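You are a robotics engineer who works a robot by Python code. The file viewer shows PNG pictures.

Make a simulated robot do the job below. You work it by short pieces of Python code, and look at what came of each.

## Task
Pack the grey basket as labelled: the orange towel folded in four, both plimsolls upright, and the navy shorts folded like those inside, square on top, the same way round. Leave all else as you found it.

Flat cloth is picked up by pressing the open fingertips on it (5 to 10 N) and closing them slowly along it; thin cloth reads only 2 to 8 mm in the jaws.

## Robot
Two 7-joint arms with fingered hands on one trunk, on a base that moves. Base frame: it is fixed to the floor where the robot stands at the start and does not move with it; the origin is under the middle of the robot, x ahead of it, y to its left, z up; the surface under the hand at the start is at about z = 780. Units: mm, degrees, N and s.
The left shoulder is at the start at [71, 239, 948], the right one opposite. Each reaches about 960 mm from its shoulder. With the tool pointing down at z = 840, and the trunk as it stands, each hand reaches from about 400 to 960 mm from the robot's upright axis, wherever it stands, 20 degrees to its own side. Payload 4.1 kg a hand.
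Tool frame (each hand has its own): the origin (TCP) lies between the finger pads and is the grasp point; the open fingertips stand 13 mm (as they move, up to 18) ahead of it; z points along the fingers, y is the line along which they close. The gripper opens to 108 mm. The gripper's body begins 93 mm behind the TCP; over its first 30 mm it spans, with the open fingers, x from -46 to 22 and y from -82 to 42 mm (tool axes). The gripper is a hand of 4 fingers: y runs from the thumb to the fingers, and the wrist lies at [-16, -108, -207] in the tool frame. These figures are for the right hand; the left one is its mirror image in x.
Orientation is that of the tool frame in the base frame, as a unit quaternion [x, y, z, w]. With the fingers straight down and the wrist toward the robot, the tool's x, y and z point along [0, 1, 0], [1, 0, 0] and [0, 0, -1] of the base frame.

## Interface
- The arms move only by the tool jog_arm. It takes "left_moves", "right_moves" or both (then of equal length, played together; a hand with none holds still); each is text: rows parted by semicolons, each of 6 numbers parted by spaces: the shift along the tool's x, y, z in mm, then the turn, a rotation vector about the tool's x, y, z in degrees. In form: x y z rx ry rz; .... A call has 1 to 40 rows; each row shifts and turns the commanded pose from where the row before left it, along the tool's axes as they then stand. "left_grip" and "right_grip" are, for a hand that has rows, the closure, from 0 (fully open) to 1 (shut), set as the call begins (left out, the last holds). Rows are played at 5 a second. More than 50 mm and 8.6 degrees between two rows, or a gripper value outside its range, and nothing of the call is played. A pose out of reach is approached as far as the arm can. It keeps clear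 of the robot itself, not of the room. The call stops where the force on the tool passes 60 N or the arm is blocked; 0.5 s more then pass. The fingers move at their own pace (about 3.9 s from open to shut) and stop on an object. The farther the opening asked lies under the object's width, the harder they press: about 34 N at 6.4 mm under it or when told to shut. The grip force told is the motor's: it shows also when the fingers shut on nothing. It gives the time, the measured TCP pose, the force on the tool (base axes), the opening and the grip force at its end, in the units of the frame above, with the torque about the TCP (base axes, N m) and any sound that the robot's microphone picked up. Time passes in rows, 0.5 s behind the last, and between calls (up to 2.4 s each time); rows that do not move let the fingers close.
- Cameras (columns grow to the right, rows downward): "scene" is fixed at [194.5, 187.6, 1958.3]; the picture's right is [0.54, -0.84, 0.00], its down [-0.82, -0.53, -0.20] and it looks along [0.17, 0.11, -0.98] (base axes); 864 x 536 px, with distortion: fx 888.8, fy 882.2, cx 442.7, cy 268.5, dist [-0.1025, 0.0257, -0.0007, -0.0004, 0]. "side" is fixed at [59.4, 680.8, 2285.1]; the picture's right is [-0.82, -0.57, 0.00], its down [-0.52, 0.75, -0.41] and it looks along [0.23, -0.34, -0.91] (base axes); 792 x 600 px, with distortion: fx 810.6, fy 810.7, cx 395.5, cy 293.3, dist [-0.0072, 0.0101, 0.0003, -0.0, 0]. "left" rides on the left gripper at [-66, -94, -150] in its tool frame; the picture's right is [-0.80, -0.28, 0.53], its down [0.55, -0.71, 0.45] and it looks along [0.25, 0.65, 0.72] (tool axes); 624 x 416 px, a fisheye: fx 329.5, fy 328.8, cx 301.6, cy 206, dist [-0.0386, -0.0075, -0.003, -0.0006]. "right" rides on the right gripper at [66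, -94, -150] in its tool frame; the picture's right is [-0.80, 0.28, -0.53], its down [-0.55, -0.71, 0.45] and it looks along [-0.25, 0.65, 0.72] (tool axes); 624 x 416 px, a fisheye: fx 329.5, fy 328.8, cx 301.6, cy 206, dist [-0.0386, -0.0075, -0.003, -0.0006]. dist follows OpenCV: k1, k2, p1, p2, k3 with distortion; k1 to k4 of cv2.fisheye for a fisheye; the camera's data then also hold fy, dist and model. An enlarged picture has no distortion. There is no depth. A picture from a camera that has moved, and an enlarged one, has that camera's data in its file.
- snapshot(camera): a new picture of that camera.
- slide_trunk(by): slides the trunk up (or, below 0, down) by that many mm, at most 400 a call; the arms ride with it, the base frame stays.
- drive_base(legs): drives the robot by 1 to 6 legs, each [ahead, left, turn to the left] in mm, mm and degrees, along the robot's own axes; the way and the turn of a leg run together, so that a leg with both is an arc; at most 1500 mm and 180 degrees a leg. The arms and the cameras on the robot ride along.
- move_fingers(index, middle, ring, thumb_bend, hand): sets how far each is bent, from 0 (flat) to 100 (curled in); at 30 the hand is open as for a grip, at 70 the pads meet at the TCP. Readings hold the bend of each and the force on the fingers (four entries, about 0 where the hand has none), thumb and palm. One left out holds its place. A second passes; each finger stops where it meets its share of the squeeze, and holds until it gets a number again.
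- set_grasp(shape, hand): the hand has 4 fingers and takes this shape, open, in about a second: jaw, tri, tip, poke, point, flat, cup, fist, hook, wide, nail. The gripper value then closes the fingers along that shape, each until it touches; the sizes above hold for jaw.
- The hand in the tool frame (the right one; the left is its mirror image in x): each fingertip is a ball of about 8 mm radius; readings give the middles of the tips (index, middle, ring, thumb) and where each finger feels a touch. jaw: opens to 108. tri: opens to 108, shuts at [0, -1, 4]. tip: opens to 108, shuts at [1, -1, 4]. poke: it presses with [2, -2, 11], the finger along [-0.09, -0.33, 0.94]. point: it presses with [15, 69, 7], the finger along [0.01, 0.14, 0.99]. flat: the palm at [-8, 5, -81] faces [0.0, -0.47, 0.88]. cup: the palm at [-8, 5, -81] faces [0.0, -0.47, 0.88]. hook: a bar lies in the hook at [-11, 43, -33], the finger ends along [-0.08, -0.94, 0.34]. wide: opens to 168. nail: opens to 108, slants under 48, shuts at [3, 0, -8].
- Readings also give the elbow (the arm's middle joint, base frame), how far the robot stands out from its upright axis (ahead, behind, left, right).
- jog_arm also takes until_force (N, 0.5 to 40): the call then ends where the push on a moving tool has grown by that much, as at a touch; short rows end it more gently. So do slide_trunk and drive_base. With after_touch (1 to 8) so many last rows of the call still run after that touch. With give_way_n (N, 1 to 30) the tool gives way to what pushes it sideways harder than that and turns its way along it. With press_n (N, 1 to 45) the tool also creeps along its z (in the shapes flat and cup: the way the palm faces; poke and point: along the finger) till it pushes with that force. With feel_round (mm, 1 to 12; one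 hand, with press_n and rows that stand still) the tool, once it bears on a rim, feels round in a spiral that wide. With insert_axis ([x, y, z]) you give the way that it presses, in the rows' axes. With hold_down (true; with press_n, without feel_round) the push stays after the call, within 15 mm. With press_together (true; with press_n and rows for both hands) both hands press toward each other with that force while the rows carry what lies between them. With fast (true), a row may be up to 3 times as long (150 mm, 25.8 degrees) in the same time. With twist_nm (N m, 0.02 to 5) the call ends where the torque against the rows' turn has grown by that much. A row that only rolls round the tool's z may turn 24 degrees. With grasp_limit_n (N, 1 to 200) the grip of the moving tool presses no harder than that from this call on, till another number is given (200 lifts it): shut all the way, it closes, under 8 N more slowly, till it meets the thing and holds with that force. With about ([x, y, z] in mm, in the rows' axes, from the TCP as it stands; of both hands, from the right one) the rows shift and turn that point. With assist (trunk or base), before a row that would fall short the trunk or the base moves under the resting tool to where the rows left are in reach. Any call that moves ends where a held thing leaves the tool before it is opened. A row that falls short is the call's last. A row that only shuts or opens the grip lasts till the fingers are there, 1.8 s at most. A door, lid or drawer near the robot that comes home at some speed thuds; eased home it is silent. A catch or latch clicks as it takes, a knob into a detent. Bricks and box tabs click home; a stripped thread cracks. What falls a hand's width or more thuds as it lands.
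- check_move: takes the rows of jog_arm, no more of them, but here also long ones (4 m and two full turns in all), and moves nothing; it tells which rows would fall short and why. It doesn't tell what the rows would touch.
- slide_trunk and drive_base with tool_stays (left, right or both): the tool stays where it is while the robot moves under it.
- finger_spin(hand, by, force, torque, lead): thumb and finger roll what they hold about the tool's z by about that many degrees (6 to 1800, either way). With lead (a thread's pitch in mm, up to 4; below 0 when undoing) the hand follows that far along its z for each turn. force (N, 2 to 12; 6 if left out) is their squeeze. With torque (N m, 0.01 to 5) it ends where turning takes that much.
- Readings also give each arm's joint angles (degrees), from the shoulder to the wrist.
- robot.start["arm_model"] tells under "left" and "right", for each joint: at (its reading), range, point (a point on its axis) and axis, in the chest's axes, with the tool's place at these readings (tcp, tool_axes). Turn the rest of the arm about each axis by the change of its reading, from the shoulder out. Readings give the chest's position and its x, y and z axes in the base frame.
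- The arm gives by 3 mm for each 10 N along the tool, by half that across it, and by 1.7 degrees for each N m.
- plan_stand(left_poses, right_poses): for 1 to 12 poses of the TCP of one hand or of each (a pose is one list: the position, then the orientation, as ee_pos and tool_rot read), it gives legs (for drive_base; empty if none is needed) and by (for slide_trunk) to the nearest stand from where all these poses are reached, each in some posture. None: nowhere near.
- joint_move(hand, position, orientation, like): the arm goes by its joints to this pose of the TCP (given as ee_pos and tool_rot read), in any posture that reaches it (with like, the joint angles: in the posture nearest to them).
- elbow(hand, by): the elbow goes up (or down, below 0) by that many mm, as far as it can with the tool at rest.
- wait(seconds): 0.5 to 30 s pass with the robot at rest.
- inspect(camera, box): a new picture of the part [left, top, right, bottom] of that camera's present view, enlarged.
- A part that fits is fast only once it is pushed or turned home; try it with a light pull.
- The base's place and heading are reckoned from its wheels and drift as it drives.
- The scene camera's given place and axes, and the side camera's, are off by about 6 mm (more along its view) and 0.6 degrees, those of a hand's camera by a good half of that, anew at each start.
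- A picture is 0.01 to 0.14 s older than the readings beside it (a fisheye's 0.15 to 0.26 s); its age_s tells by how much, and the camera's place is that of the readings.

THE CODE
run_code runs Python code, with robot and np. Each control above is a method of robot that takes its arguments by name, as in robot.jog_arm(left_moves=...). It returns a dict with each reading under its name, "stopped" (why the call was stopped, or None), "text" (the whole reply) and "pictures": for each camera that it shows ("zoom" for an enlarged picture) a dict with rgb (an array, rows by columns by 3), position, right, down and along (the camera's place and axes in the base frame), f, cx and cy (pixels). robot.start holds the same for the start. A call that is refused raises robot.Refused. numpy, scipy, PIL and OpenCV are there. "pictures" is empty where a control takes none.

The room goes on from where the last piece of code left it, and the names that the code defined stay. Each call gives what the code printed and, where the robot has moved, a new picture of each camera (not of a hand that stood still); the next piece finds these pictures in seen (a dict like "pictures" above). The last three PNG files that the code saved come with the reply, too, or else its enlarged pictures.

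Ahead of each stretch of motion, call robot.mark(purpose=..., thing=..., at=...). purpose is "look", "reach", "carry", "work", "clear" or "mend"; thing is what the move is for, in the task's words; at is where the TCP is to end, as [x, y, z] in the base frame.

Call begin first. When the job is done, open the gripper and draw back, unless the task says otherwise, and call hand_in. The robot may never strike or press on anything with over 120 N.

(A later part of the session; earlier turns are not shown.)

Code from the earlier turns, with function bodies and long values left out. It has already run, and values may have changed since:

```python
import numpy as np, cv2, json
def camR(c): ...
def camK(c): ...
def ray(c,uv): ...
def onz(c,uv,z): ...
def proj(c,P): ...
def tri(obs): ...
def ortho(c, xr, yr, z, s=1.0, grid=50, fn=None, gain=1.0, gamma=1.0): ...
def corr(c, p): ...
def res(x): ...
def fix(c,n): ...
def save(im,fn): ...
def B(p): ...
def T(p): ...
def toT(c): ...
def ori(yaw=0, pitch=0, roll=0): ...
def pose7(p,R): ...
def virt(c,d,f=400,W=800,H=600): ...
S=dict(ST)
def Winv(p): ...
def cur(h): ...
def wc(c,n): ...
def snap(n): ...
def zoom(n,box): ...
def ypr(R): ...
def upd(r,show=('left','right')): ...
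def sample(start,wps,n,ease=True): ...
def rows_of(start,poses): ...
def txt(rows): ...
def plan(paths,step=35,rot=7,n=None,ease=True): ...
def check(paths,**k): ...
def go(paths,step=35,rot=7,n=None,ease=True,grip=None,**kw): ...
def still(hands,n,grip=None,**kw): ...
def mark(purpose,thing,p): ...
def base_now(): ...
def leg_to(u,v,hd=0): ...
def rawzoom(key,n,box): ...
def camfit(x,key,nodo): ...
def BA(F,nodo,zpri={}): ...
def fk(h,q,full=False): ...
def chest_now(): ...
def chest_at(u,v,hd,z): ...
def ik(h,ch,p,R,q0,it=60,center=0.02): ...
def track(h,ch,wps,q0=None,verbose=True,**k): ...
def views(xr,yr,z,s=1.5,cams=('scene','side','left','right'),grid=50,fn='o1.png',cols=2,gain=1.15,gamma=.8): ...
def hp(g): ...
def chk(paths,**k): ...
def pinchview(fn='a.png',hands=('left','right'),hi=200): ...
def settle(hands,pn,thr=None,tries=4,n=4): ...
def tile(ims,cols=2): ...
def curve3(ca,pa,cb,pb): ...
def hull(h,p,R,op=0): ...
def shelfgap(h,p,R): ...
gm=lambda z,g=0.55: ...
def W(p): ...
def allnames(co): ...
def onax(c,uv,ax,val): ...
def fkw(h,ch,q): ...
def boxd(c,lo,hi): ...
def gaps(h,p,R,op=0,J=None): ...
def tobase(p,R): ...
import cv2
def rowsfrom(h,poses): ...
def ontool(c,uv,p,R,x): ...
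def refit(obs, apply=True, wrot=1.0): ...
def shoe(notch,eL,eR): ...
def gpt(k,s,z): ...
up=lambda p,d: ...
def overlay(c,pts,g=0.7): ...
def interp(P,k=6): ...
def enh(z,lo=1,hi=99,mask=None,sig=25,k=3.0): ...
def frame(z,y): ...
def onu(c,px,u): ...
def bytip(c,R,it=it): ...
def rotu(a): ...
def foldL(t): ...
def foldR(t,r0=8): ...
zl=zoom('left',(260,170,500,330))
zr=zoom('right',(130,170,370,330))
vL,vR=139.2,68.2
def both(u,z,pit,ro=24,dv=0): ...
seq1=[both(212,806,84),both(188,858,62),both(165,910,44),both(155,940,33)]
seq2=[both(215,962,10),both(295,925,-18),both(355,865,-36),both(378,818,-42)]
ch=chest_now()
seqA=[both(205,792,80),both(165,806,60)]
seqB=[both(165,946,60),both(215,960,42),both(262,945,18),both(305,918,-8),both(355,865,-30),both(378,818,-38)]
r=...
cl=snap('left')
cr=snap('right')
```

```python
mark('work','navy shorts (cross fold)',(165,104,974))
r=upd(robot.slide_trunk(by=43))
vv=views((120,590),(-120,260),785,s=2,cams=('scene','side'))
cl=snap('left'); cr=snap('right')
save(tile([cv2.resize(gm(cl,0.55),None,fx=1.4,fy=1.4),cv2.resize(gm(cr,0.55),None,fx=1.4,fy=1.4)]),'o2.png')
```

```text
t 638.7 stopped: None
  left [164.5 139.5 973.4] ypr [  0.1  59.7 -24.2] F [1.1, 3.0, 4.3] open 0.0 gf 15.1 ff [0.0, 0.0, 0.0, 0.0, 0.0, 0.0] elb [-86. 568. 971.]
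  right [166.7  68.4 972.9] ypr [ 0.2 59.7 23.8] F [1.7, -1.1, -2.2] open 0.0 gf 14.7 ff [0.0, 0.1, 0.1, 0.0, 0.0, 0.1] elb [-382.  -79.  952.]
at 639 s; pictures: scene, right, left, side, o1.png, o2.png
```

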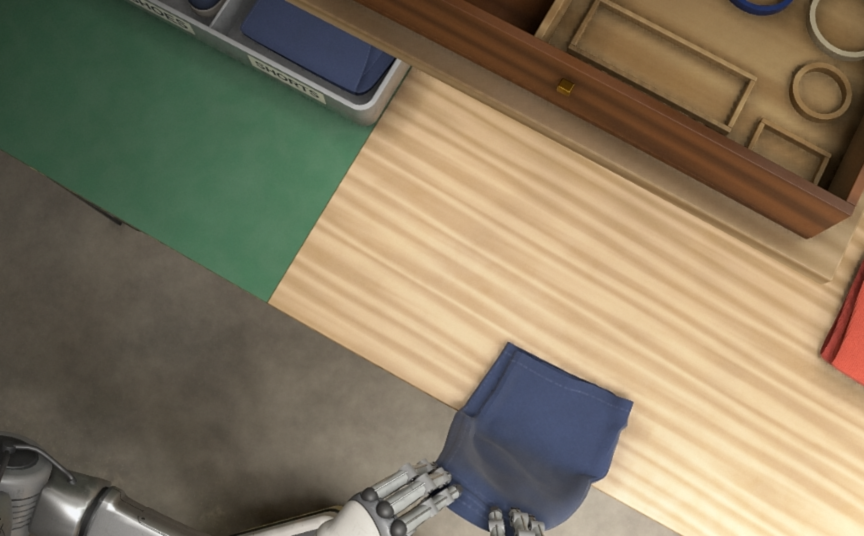

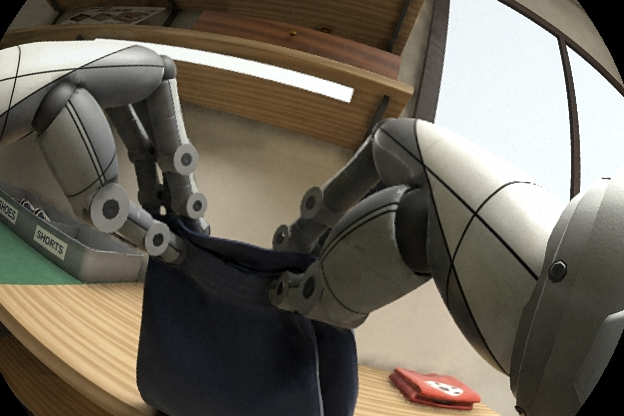

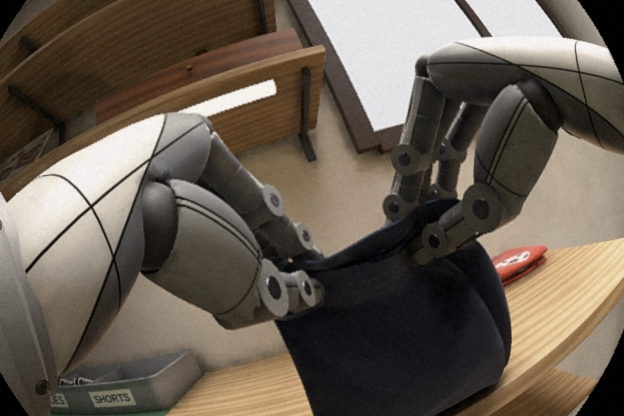

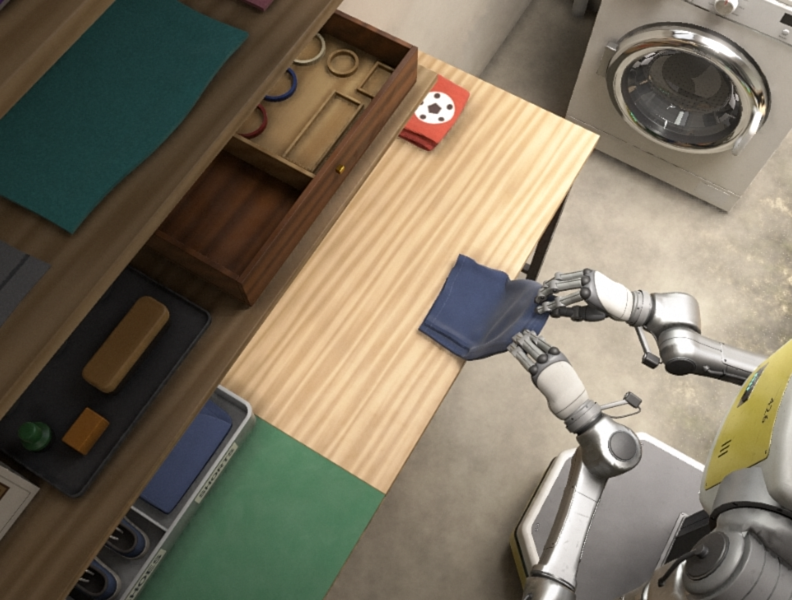

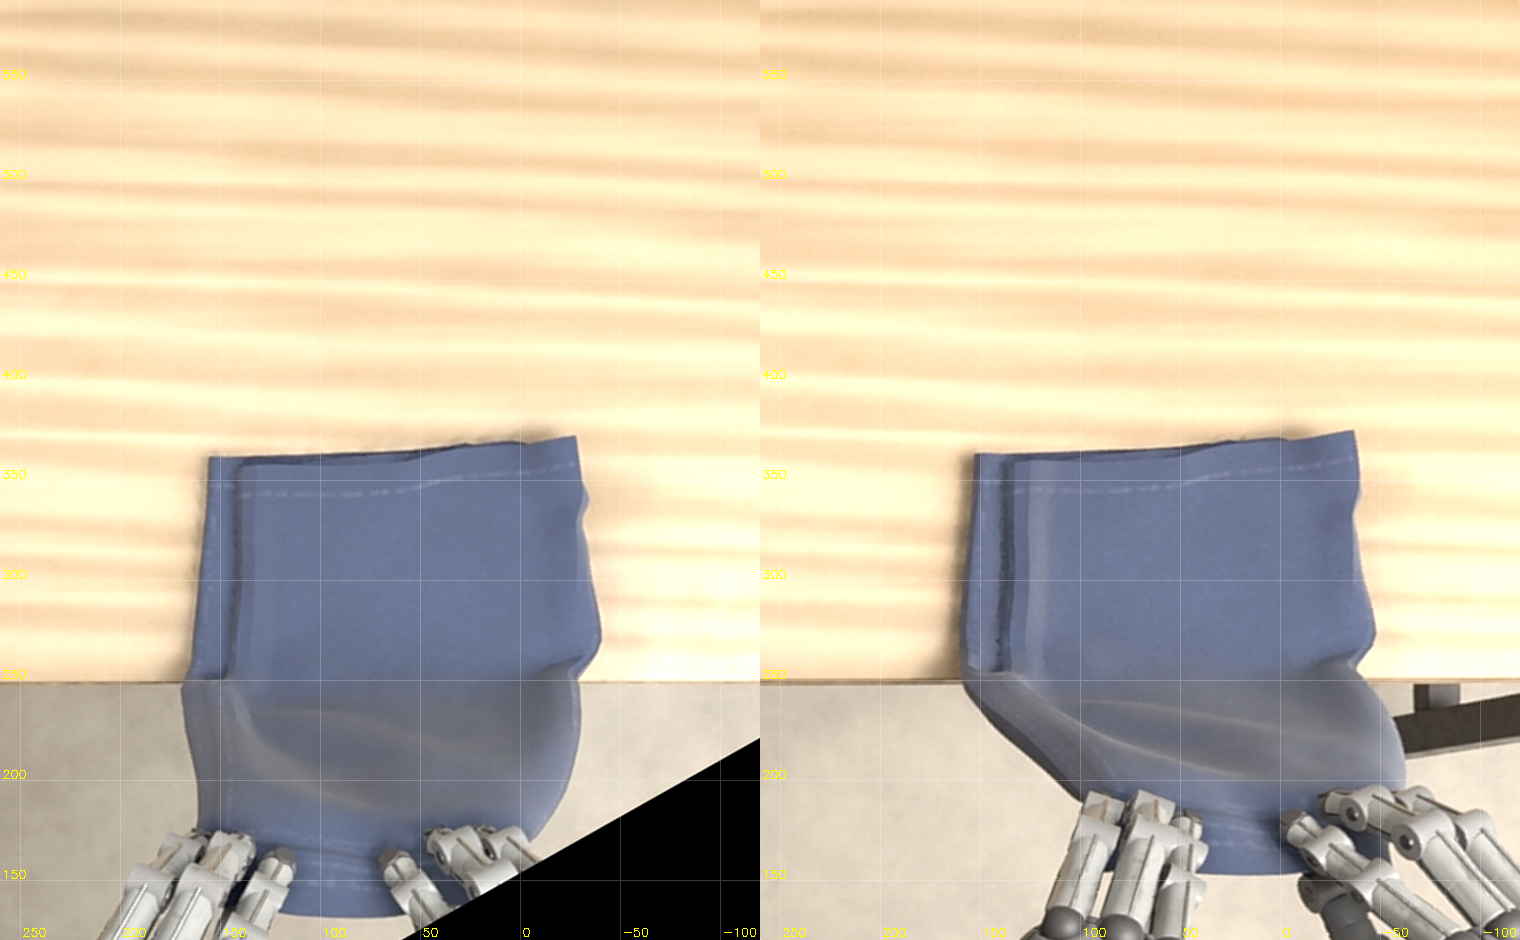

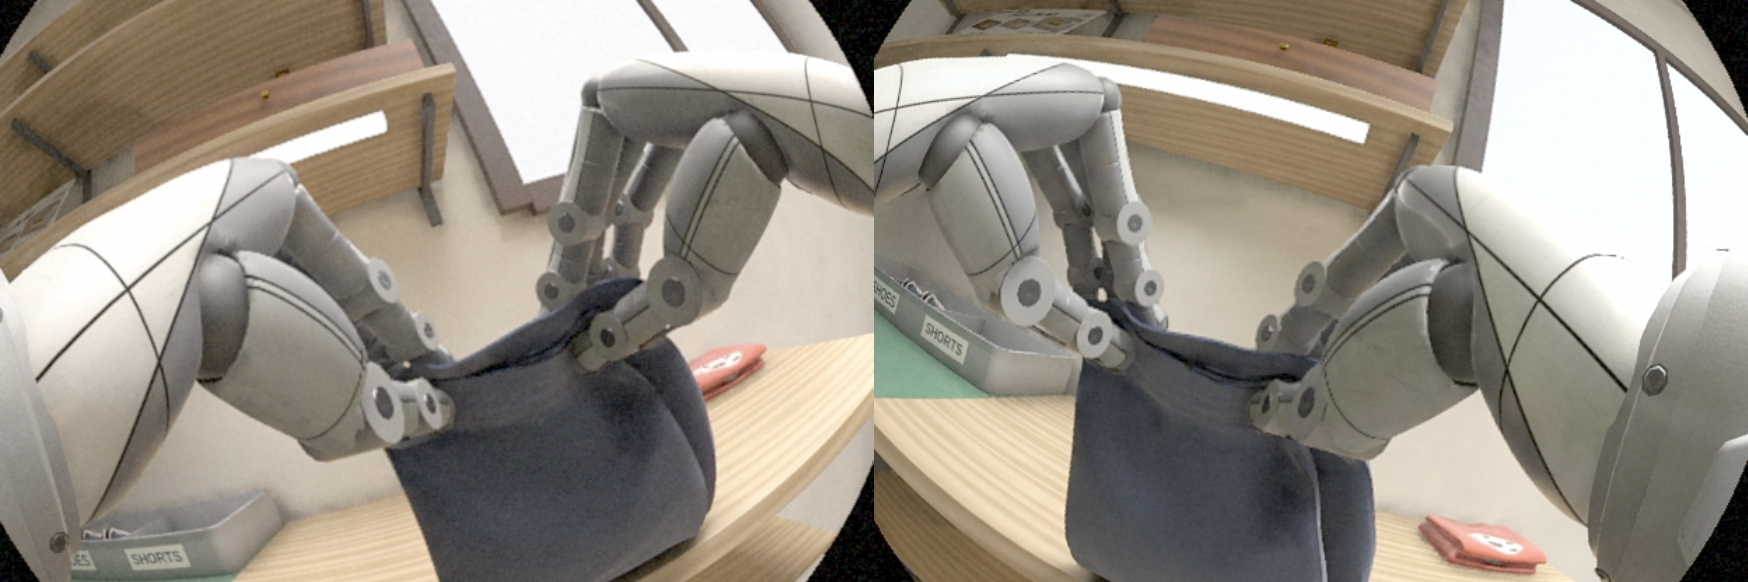

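```python
seqB=[both(198,990,55,dv=1),both(242,972,38,dv=1.5),both(285,942,14,dv=2),both(330,905,-10,dv=2),both(365,860,-28,dv=2),both(383,822,-36,dv=2)]
PB={'left':[s[0] for s in seqB],'right':[s[1] for s in seqB]}
chk(PB,step=16,rot=6)
for i,h in enumerate(('left','right')):
    print(h); _=track(h,chest_now(),PB[h]); print([shelfgap(h,*w) for w in PB[h]])
    p,R=PB[h][-1]
    print([(np.round(c).tolist(),r,round(c[2]-r)) for c,r in hull(h,p,R,0)[:7]])
    print([(np.round(c).tolist(),r,round(c[2]-r)) for c,r in hull(h,p,R,36)[:7]])
```

```text
23 rows: ['every row is in reach']
left
    [198.  140.2 990. ] q [ 18.  29. -74. 114. -70. -61. 106.] err 0.0 mg 30 elb [-80. 563. 972.]
    [242.  140.7 972. ] q [ 21.  27. -68. 117. -43. -61.  94.] err 0.0 mg 27 elb [-58. 548. 975.]
    [285.  141.2 942. ] q [ 30.  26. -61. 116.  -6. -69.  86.] err 0.0 mg 28 elb [   1.  536. 1003.]
    [330.  141.2 905. ] q [ 41.  25. -56. 103.  28. -71.  82.] err 0.0 mg 41 elb [  64.  517. 1047.]
    [365.  141.2 860. ] q [ 49.  21. -56.  81.  53. -70.  72.] err 0.0 mg 44 elb [ 106.  476. 1082.]
    [383.  141.2 822. ] q [ 54.  15. -57.  61.  64. -68.  61.] err 0.0 mg 38 elb [ 124.  430. 1097.]
[(353, 4), (325, 5), (299, 5), (215, 10), (187, 10), (212, 10)]
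[([389.0, 131.0, 817.0], 9, 808), ([383.0, 167.0, 808.0], 9, 799), ([374.0, 140.0, 825.0], 10, 815), ([441.0, 146.0, 838.0], 12, 826), ([428.0, 196.0, 820.0], 12, 808), ([456.0, 165.0, 871.0], 15, 856), ([444.0, 210.0, 855.0], 15, 840)]
[([404.0, 131.0, 807.0], 9, 798), ([397.0, 167.0, 798.0], 9, 789), ([360.0, 140.0, 836.0], 10, 826), ([449.0, 146.0, 833.0], 12, 821), ([436.0, 196.0, 814.0], 12, 802), ([456.0, 165.0, 871.0], 15, 856), ([444.0, 210.0, 855.0], 15, 840)]
right
    [199.   69.2 990. ] q [-24.   2. -26. 132.   5. -16.   2.] err 0.0 mg 12 elb [-342.  -60.  936.]
    [243.   69.7 972. ] q [-12.   0. -23. 130.  -0. -41.  15.] err 0.0 mg 14 elb [-265.  -55.  918.]
    [286.   70.2 942. ] q [  5.   4. -19. 123.   6. -71.  29.] err 0.0 mg 21 elb [-150.  -80.  920.]
    [331.   70.2 905. ] q [ 21.   8. -16. 106.  20. -88.  39.] err 0.0 mg 27 elb [ -41. -101.  955.]
    [366.   70.2 860. ] q [ 33.  11. -17.  83.  34. -91.  42.] err 0.0 mg 24 elb [  31. -106. 1000.]
    [384.   70.2 822. ] q [ 40.  12. -21.  65.  41. -87.  40.] err 0.0 mg 28 elb [  69. -100. 1032.]
[(353, 4), (324, 5), (298, 5), (215, 10), (187, 10), (211, 10)]
[([390.0, 80.0, 817.0], 9, 808), ([384.0, 45.0, 808.0], 9, 799), ([375.0, 71.0, 825.0], 10, 815), ([442.0, 66.0, 838.0], 12, 826), ([429.0, 15.0, 820.0], 12, 808), ([457.0, 47.0, 871.0], 15, 856), ([445.0, 1.0, 855.0], 15, 840)]
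[([405.0, 80.0, 807.0], 9, 798), ([398.0, 45.0, 798.0], 9, 789), ([361.0, 71.0, 836.0], 10, 826), ([450.0, 66.0, 833.0], 12, 821), ([437.0, 15.0, 814.0], 12, 802), ([457.0, 47.0, 871.0], 15, 856), ([445.0, 1.0, 855.0], 15, 840)]
at 639 s; pictures: scene, side
```

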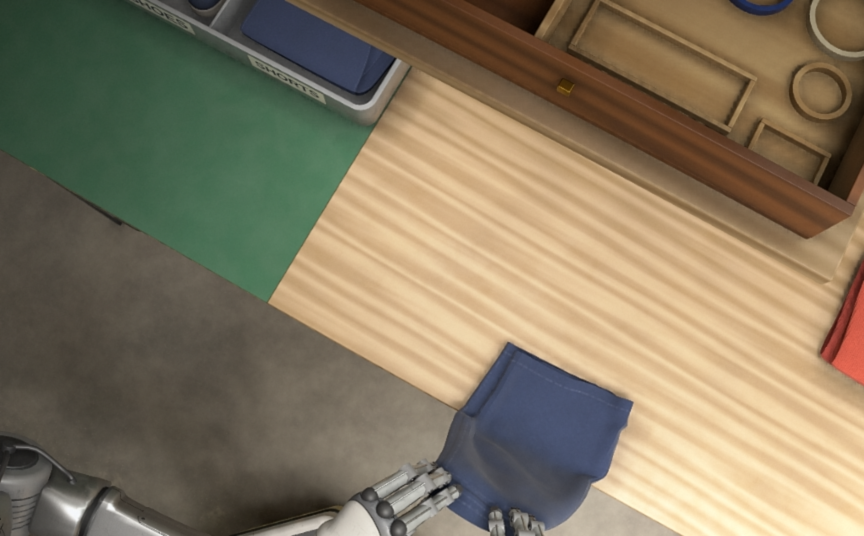

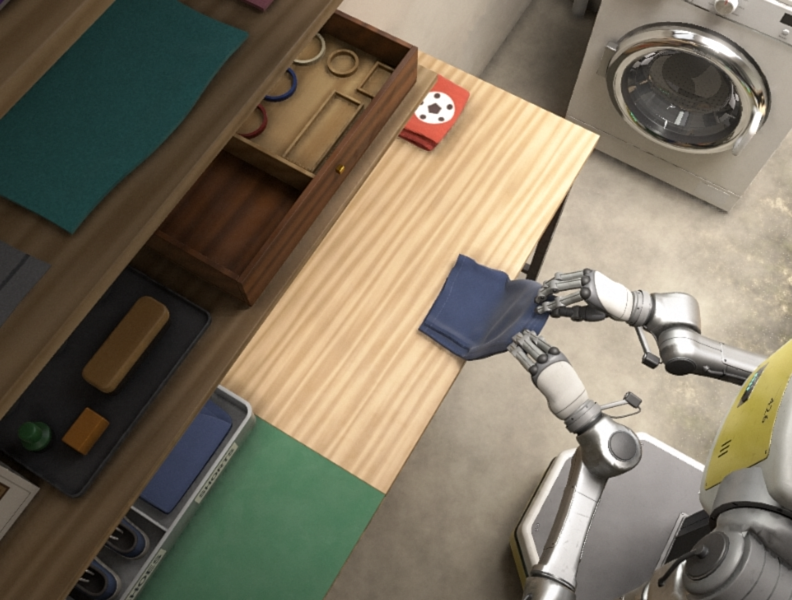

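```python
mark('work','navy shorts (cross fold)',(383,106,822))
r=go(PB,step=16,rot=6)
vv=views((150,520),(-120,260),800,s=2.2,cams=('scene','side'))
cl=snap('left'); cr=snap('right')
save(tile([cv2.resize(gm(cl,0.55),None,fx=1.4,fy=1.4),cv2.resize(gm(cr,0.55),None,fx=1.4,fy=1.4)]),'o2.png')
```

```text
t 644.0 stopped: None
  > left joints allow a turn about the tool's z of: [60.0, -40.0]
  > right joints allow a turn about the tool's z of: [40.0, -60.0]
  left [383.3 141.5 824. ] ypr [  0.2 -35.9 -23.8] F [0.9, 3.1, -1.0] open 0.0 gf 14.8 ff [0.1, 0.0, 0.0, 0.0, 0.0, 0.0] elb [ 124.  439. 1095.]
  right [384.1  69.7 823.3] ypr [  0.1 -35.7  24.1] F [0.3, -1.4, -0.2] open 0.0 gf 15.0 ff [0.1, 0.1, 0.0, 0.1, 0.0, 0.0] elb [  65. -112. 1030.]
at 644 s; pictures: scene, right, left, side, o1.png, o2.png
```

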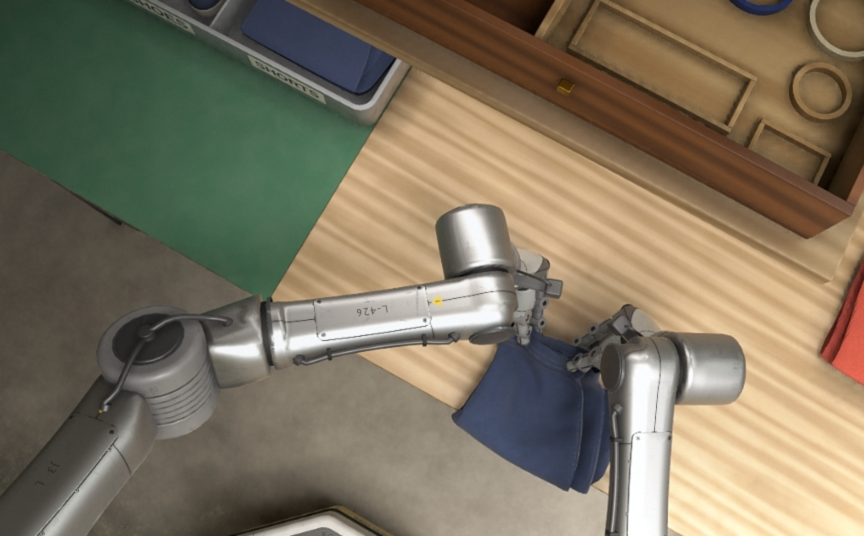

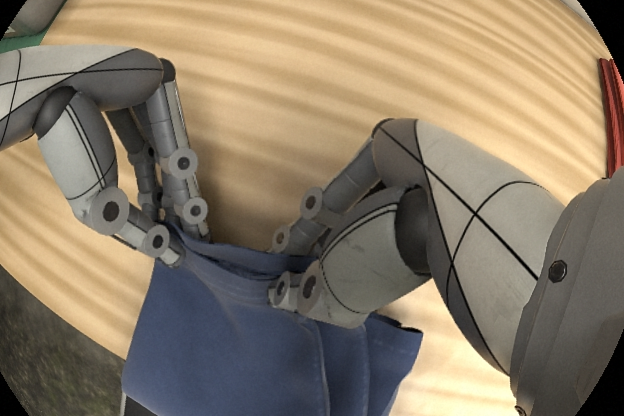

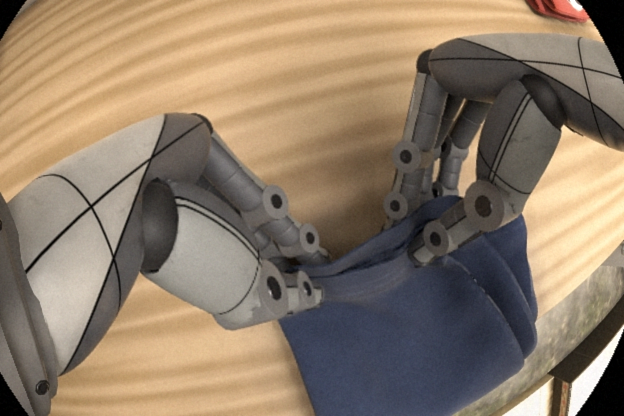

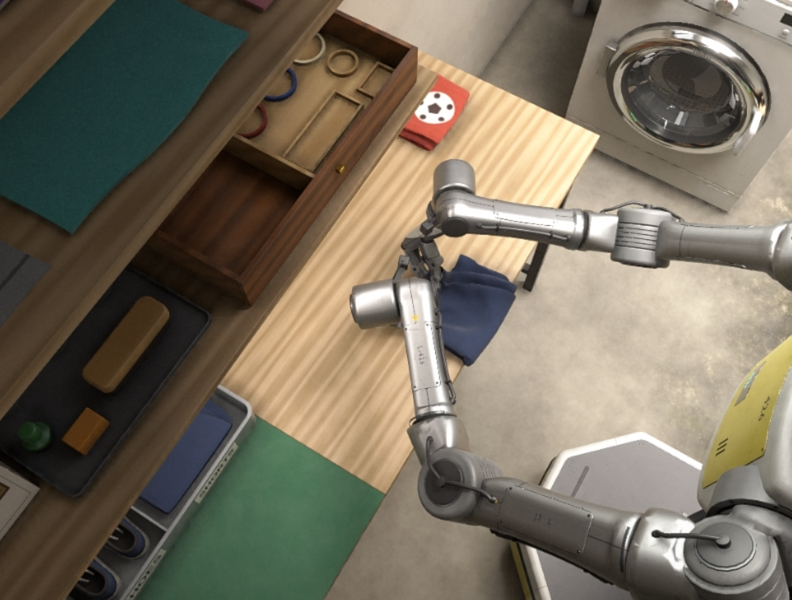

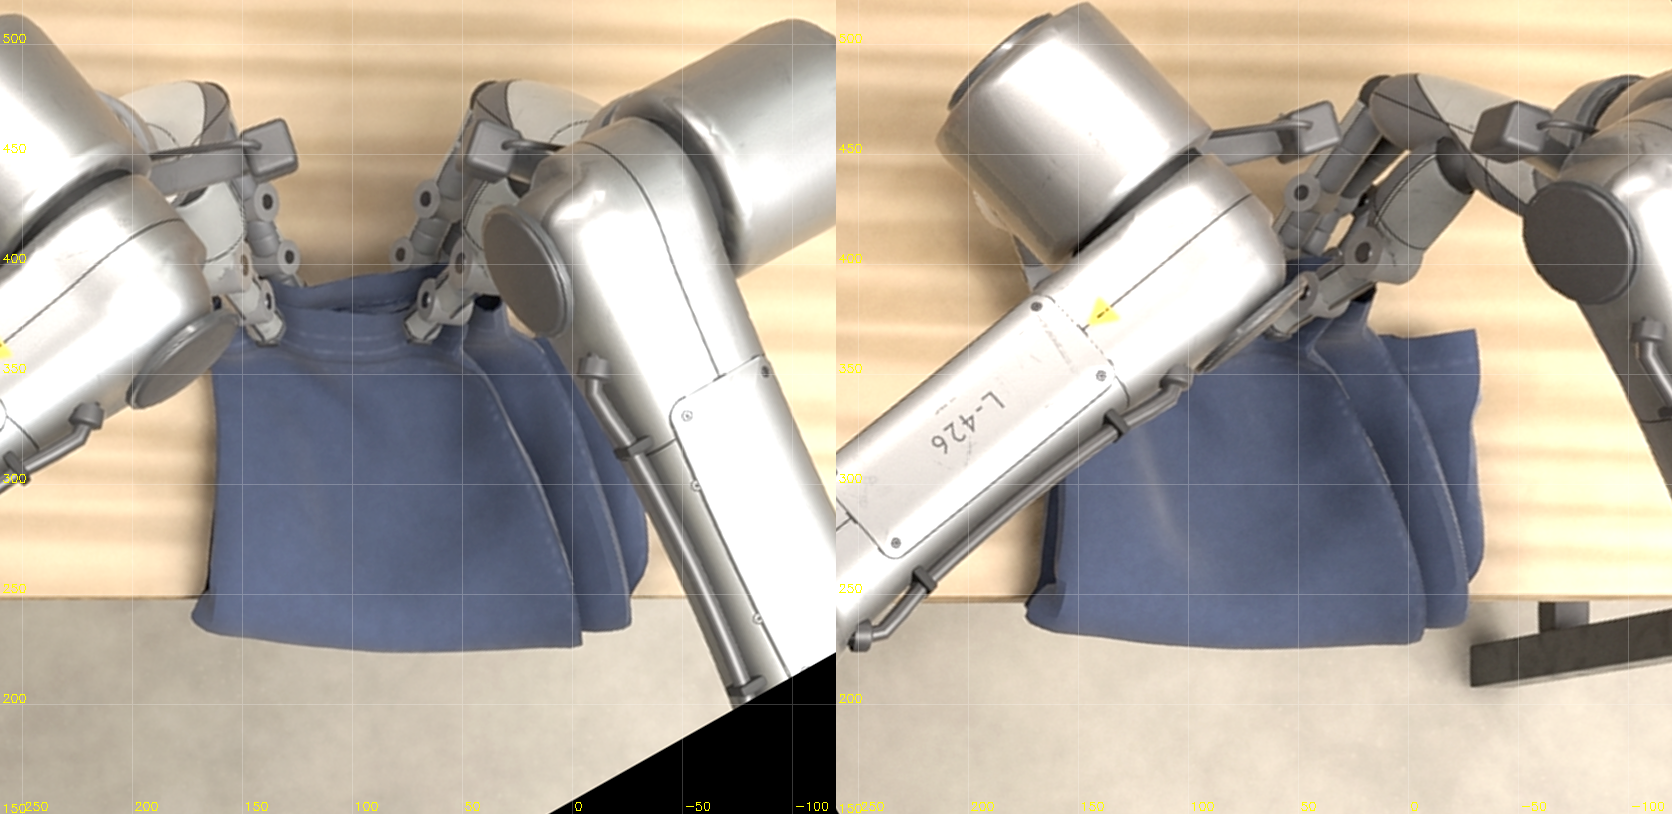

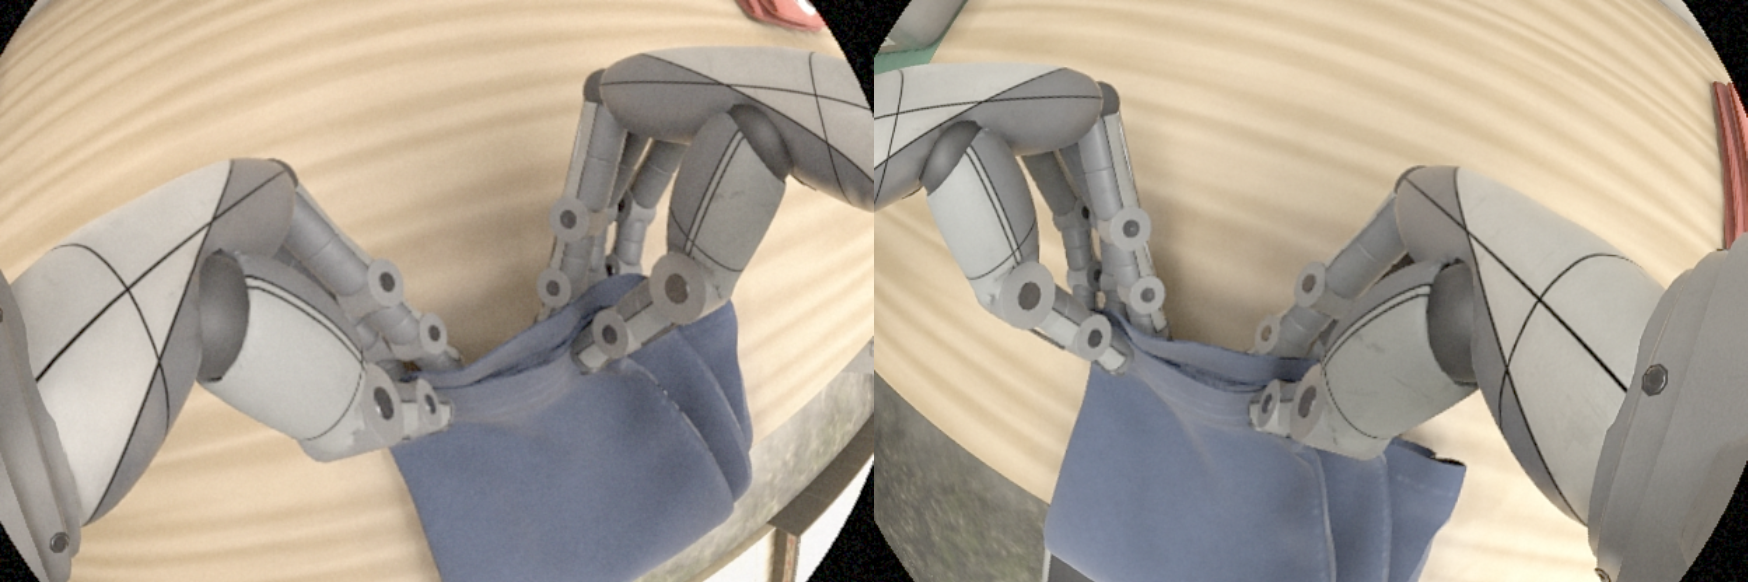

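```python
mark('clear','navy shorts',(432,106,860))
rel=[both(386,821,-37,dv=2),both(388,820,-37,dv=2),both(389,820,-37,dv=2),both(390,821,-37,dv=2),both(391,822,-37,dv=2),both(393,823,-37,dv=2),both(397,824,-36,dv=2),both(404,826,-35,dv=2),both(412,828,-33,dv=2),both(420,832,-30,dv=2),both(426,840,-26,dv=2),both(428,852,-21,dv=2),both(425,866,-15,dv=2)]
rl=rowsfrom('left',[s[0] for s in rel]); rr=rowsfrom('right',[s[1] for s in rel])
print([l for l in robot.check_move(left_moves=rl,right_moves=rr)['text'].split('\n') if 'fingertips' not in l])
r=upd(robot.jog_arm(left_moves=rl,right_moves=rr,left_grip=0.62,right_grip=0.62))
vv=views((150,520),(-120,260),800,s=2.2,cams=('scene','side'))
cl=snap('left'); cr=snap('right')
save(tile([cv2.resize(gm(cl,0.55),None,fx=1.4,fy=1.4),cv2.resize(gm(cr,0.55),None,fx=1.4,fy=1.4)]),'o2.png')
```

```text
['every row is in reach']
t 647.1 stopped: None
  > left joints allow a turn about the tool's z of: [80.0, -60.0]
  > right joints allow a turn about the tool's z of: [40.0, -80.0]
  left [425.  141.8 865.9] ypr [  0.3 -15.1 -24. ] F [0.1, 3.7, 0.5] open 42.0 gf 0.2 ff [0.0, 0.1, 0.1, 0.0, 0.1, 0.0] elb [ 114.  474. 1089.]
  right [425.9  69.4 866.1] ypr [  0.1 -15.   24. ] F [0.8, -1.3, -1.8] open 40.9 gf 0.1 ff [0.0, 0.0, 0.0, 0.0, 0.0, 0.1] elb [  43. -128. 1013.]
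at 647 s; pictures: scene, right, left, side, o1.png, o2.png
```

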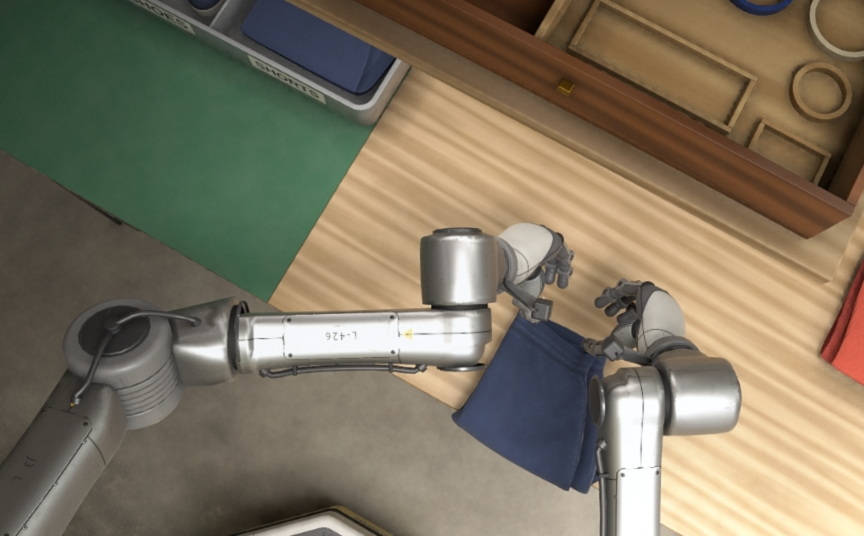

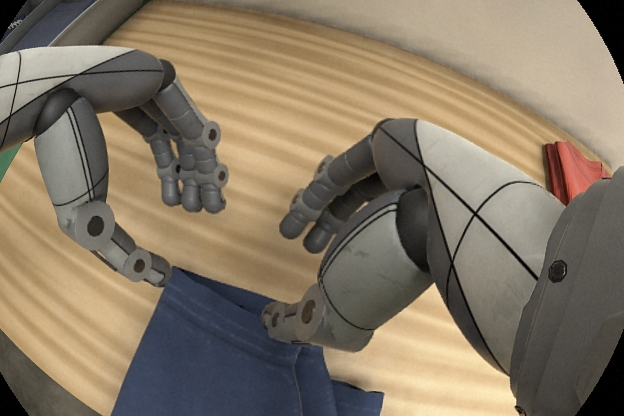

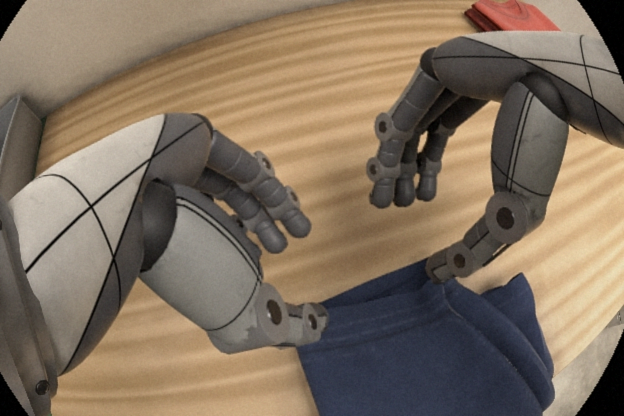

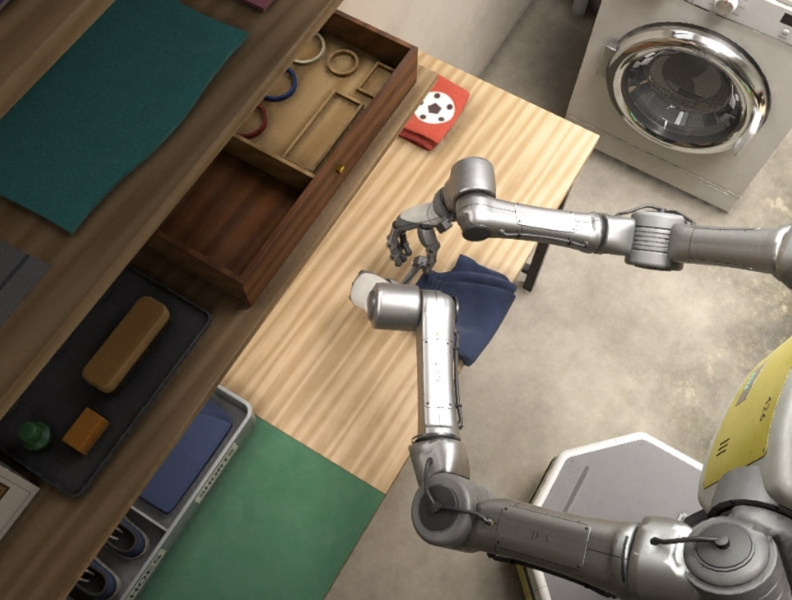

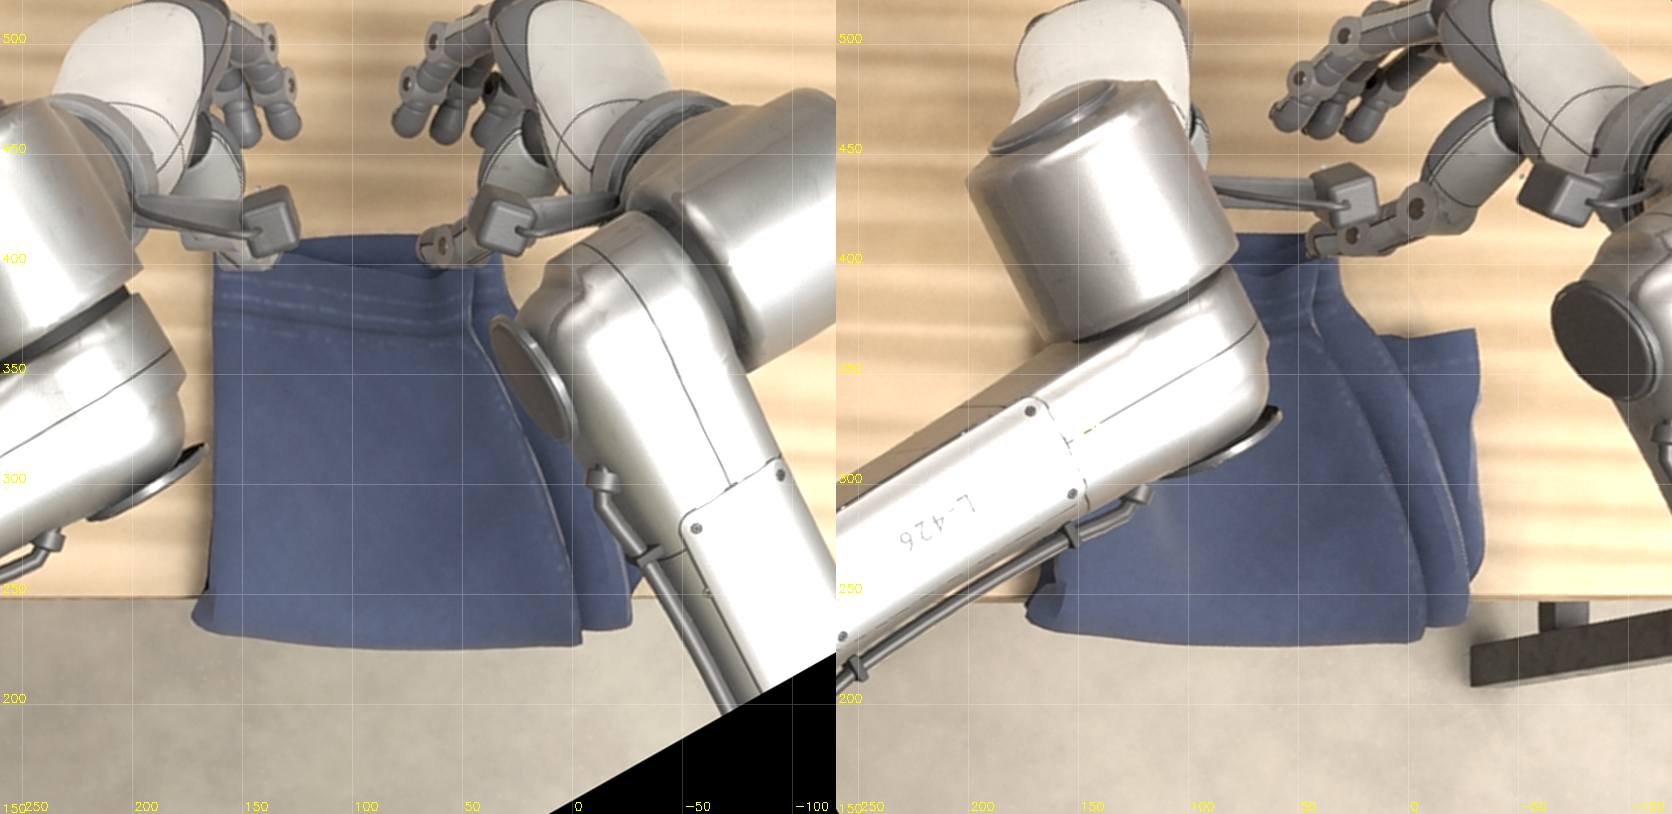

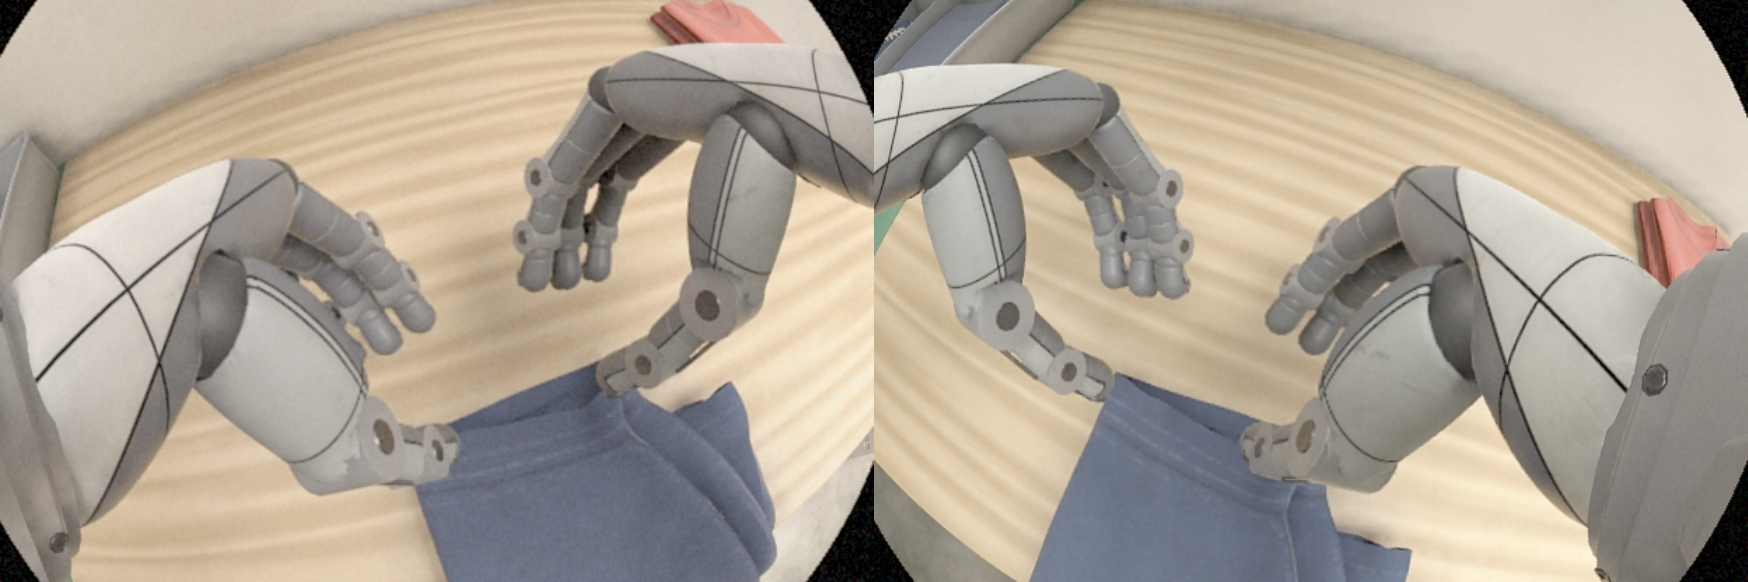

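```python
ro=16
def hp(u,z,pit,vl=132,vr=22,ro=16): return ((np.array((u,vl,z),float),ori(0,pit,-ro)),(np.array((u,vr,z),float),ori(0,pit,ro)))
fm=np.array((0,47.8,4.0)); tm=np.array((0,-48,3.0))
Rr=ori(0,50,ro)
pf=np.array((271,0,822))-Rr@fm; print(pf, 'thumb',pf+Rr@tm)
for t in [(9,47.8,4),(-9.6,47.8,3.5),(-27,48.5,0.5)]: print((np.array((pf[0],22,pf[2]))+Rr@np.array(t)))
seqC=[hp(395,895,5,139,60,22),hp(320,905,30,135,38,19),hp(250,875,46),hp(pf[0]-4,830,50),hp(pf[0],pf[2],50)]
PC={'left':[s[0] for s in seqC],'right':[s[1] for s in seqC]}
chk(PC,step=26,rot=7)
P=interp([cur('right')]+PC['right'],3)
print([np.round((p+R@tm)[[0,2]]).tolist() for p,R in P])
```

```text
[237.3  -1.1 787.9] thumb [208.7  -0.3 749.2]
[269.1  31.8 823.6]
[272.7  13.7 820.6]
[274.6  -3.8 819.9]
20 rows: ['every row is in reach']
[[379.0, 876.0], [368.0, 880.0], [357.0, 884.0], [347.0, 888.0], [324.0, 885.0], [301.0, 881.0], [280.0, 879.0], [259.0, 865.0], [239.0, 852.0], [219.0, 838.0], [214.0, 823.0], [209.0, 807.0], [205.0, 791.0], [206.0, 777.0], [207.0, 763.0], [209.0, 749.0]]
at 647 s; pictures: scene, side
```

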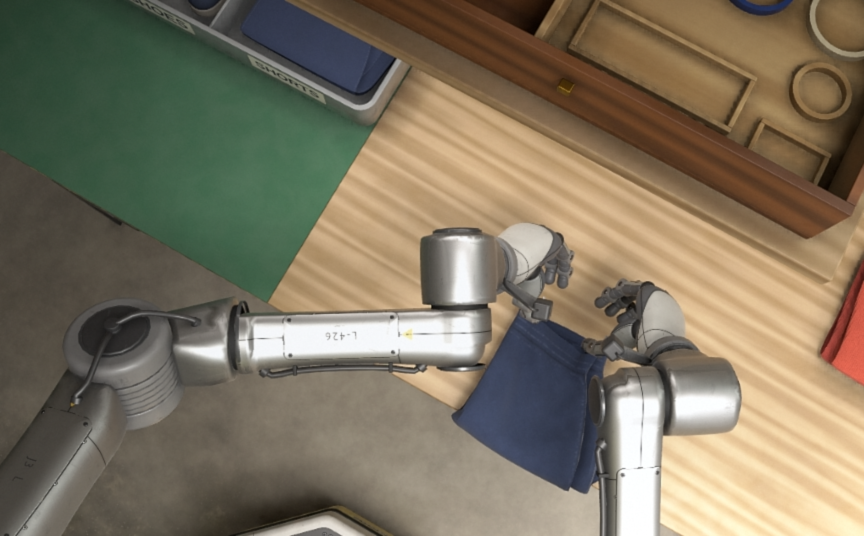

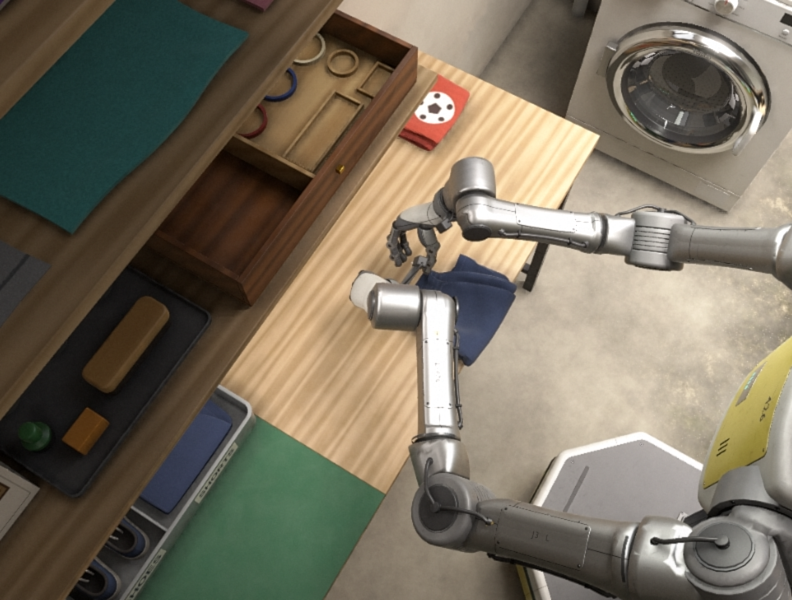

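```python
seqC[-1]=hp(pf[0],pf[2]+4,50,vr=25); seqC[-2]=hp(pf[0]-4,832,50,vr=25); seqC[-3]=hp(250,877,46,vr=25)
PC={'left':[s[0] for s in seqC],'right':[s[1] for s in seqC]}
mark('reach','navy shorts (crease)',(pf[0],78,pf[2]))
r=go(PC,step=26,rot=7,grip={'left':0.25,'right':0.25})
vv=views((150,520),(-120,260),800,s=2.2,cams=('scene','side'))
cl=snap('left'); cr=snap('right')
save(tile([cv2.resize(gm(cl,0.55),None,fx=1.4,fy=1.4),cv2.resize(gm(cr,0.55),None,fx=1.4,fy=1.4)]),'o2.png')
for h in('left','right'):
    p,R=cur(h); print(h,[(p+R@np.array(t)).round(1).tolist() for t in S[h+'_fingertips']])
```

```text
t 651.4 stopped: None
  > left joints allow a turn about the tool's z of: [160.0, -70.0]
  > right joints allow a turn about the tool's z of: [0.0, -140.0]
  left [237.5 132.6 791.7] ypr [ -0.1  50.1 -16. ] F [0.9, 2.1, 3.1] open 82.3 gf 0.0 ff [0.0, 0.1, 0.1, 0.0, 0.0, 0.0] elb [-87. 500. 946.]
  right [237.1  26.  792.6] ypr [-0.  49.8 16. ] F [1.9, -2.6, -0.8] open 82.0 gf 0.1 ff [0.0, 0.1, 0.0, 0.0, 0.0, 0.0] elb [-307.  -45.  927.]
left [[269.1, 122.7, 828.3], [273.0, 141.5, 824.4], [275.0, 159.4, 824.5], [210.4, 138.0, 751.3]]
right [[270.5, 35.9, 827.3], [273.0, 17.4, 825.3], [275.0, -0.5, 824.5], [208.7, 22.0, 753.3]]
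at 651 s; pictures: scene, right, left, side, o1.png, o2.png
```

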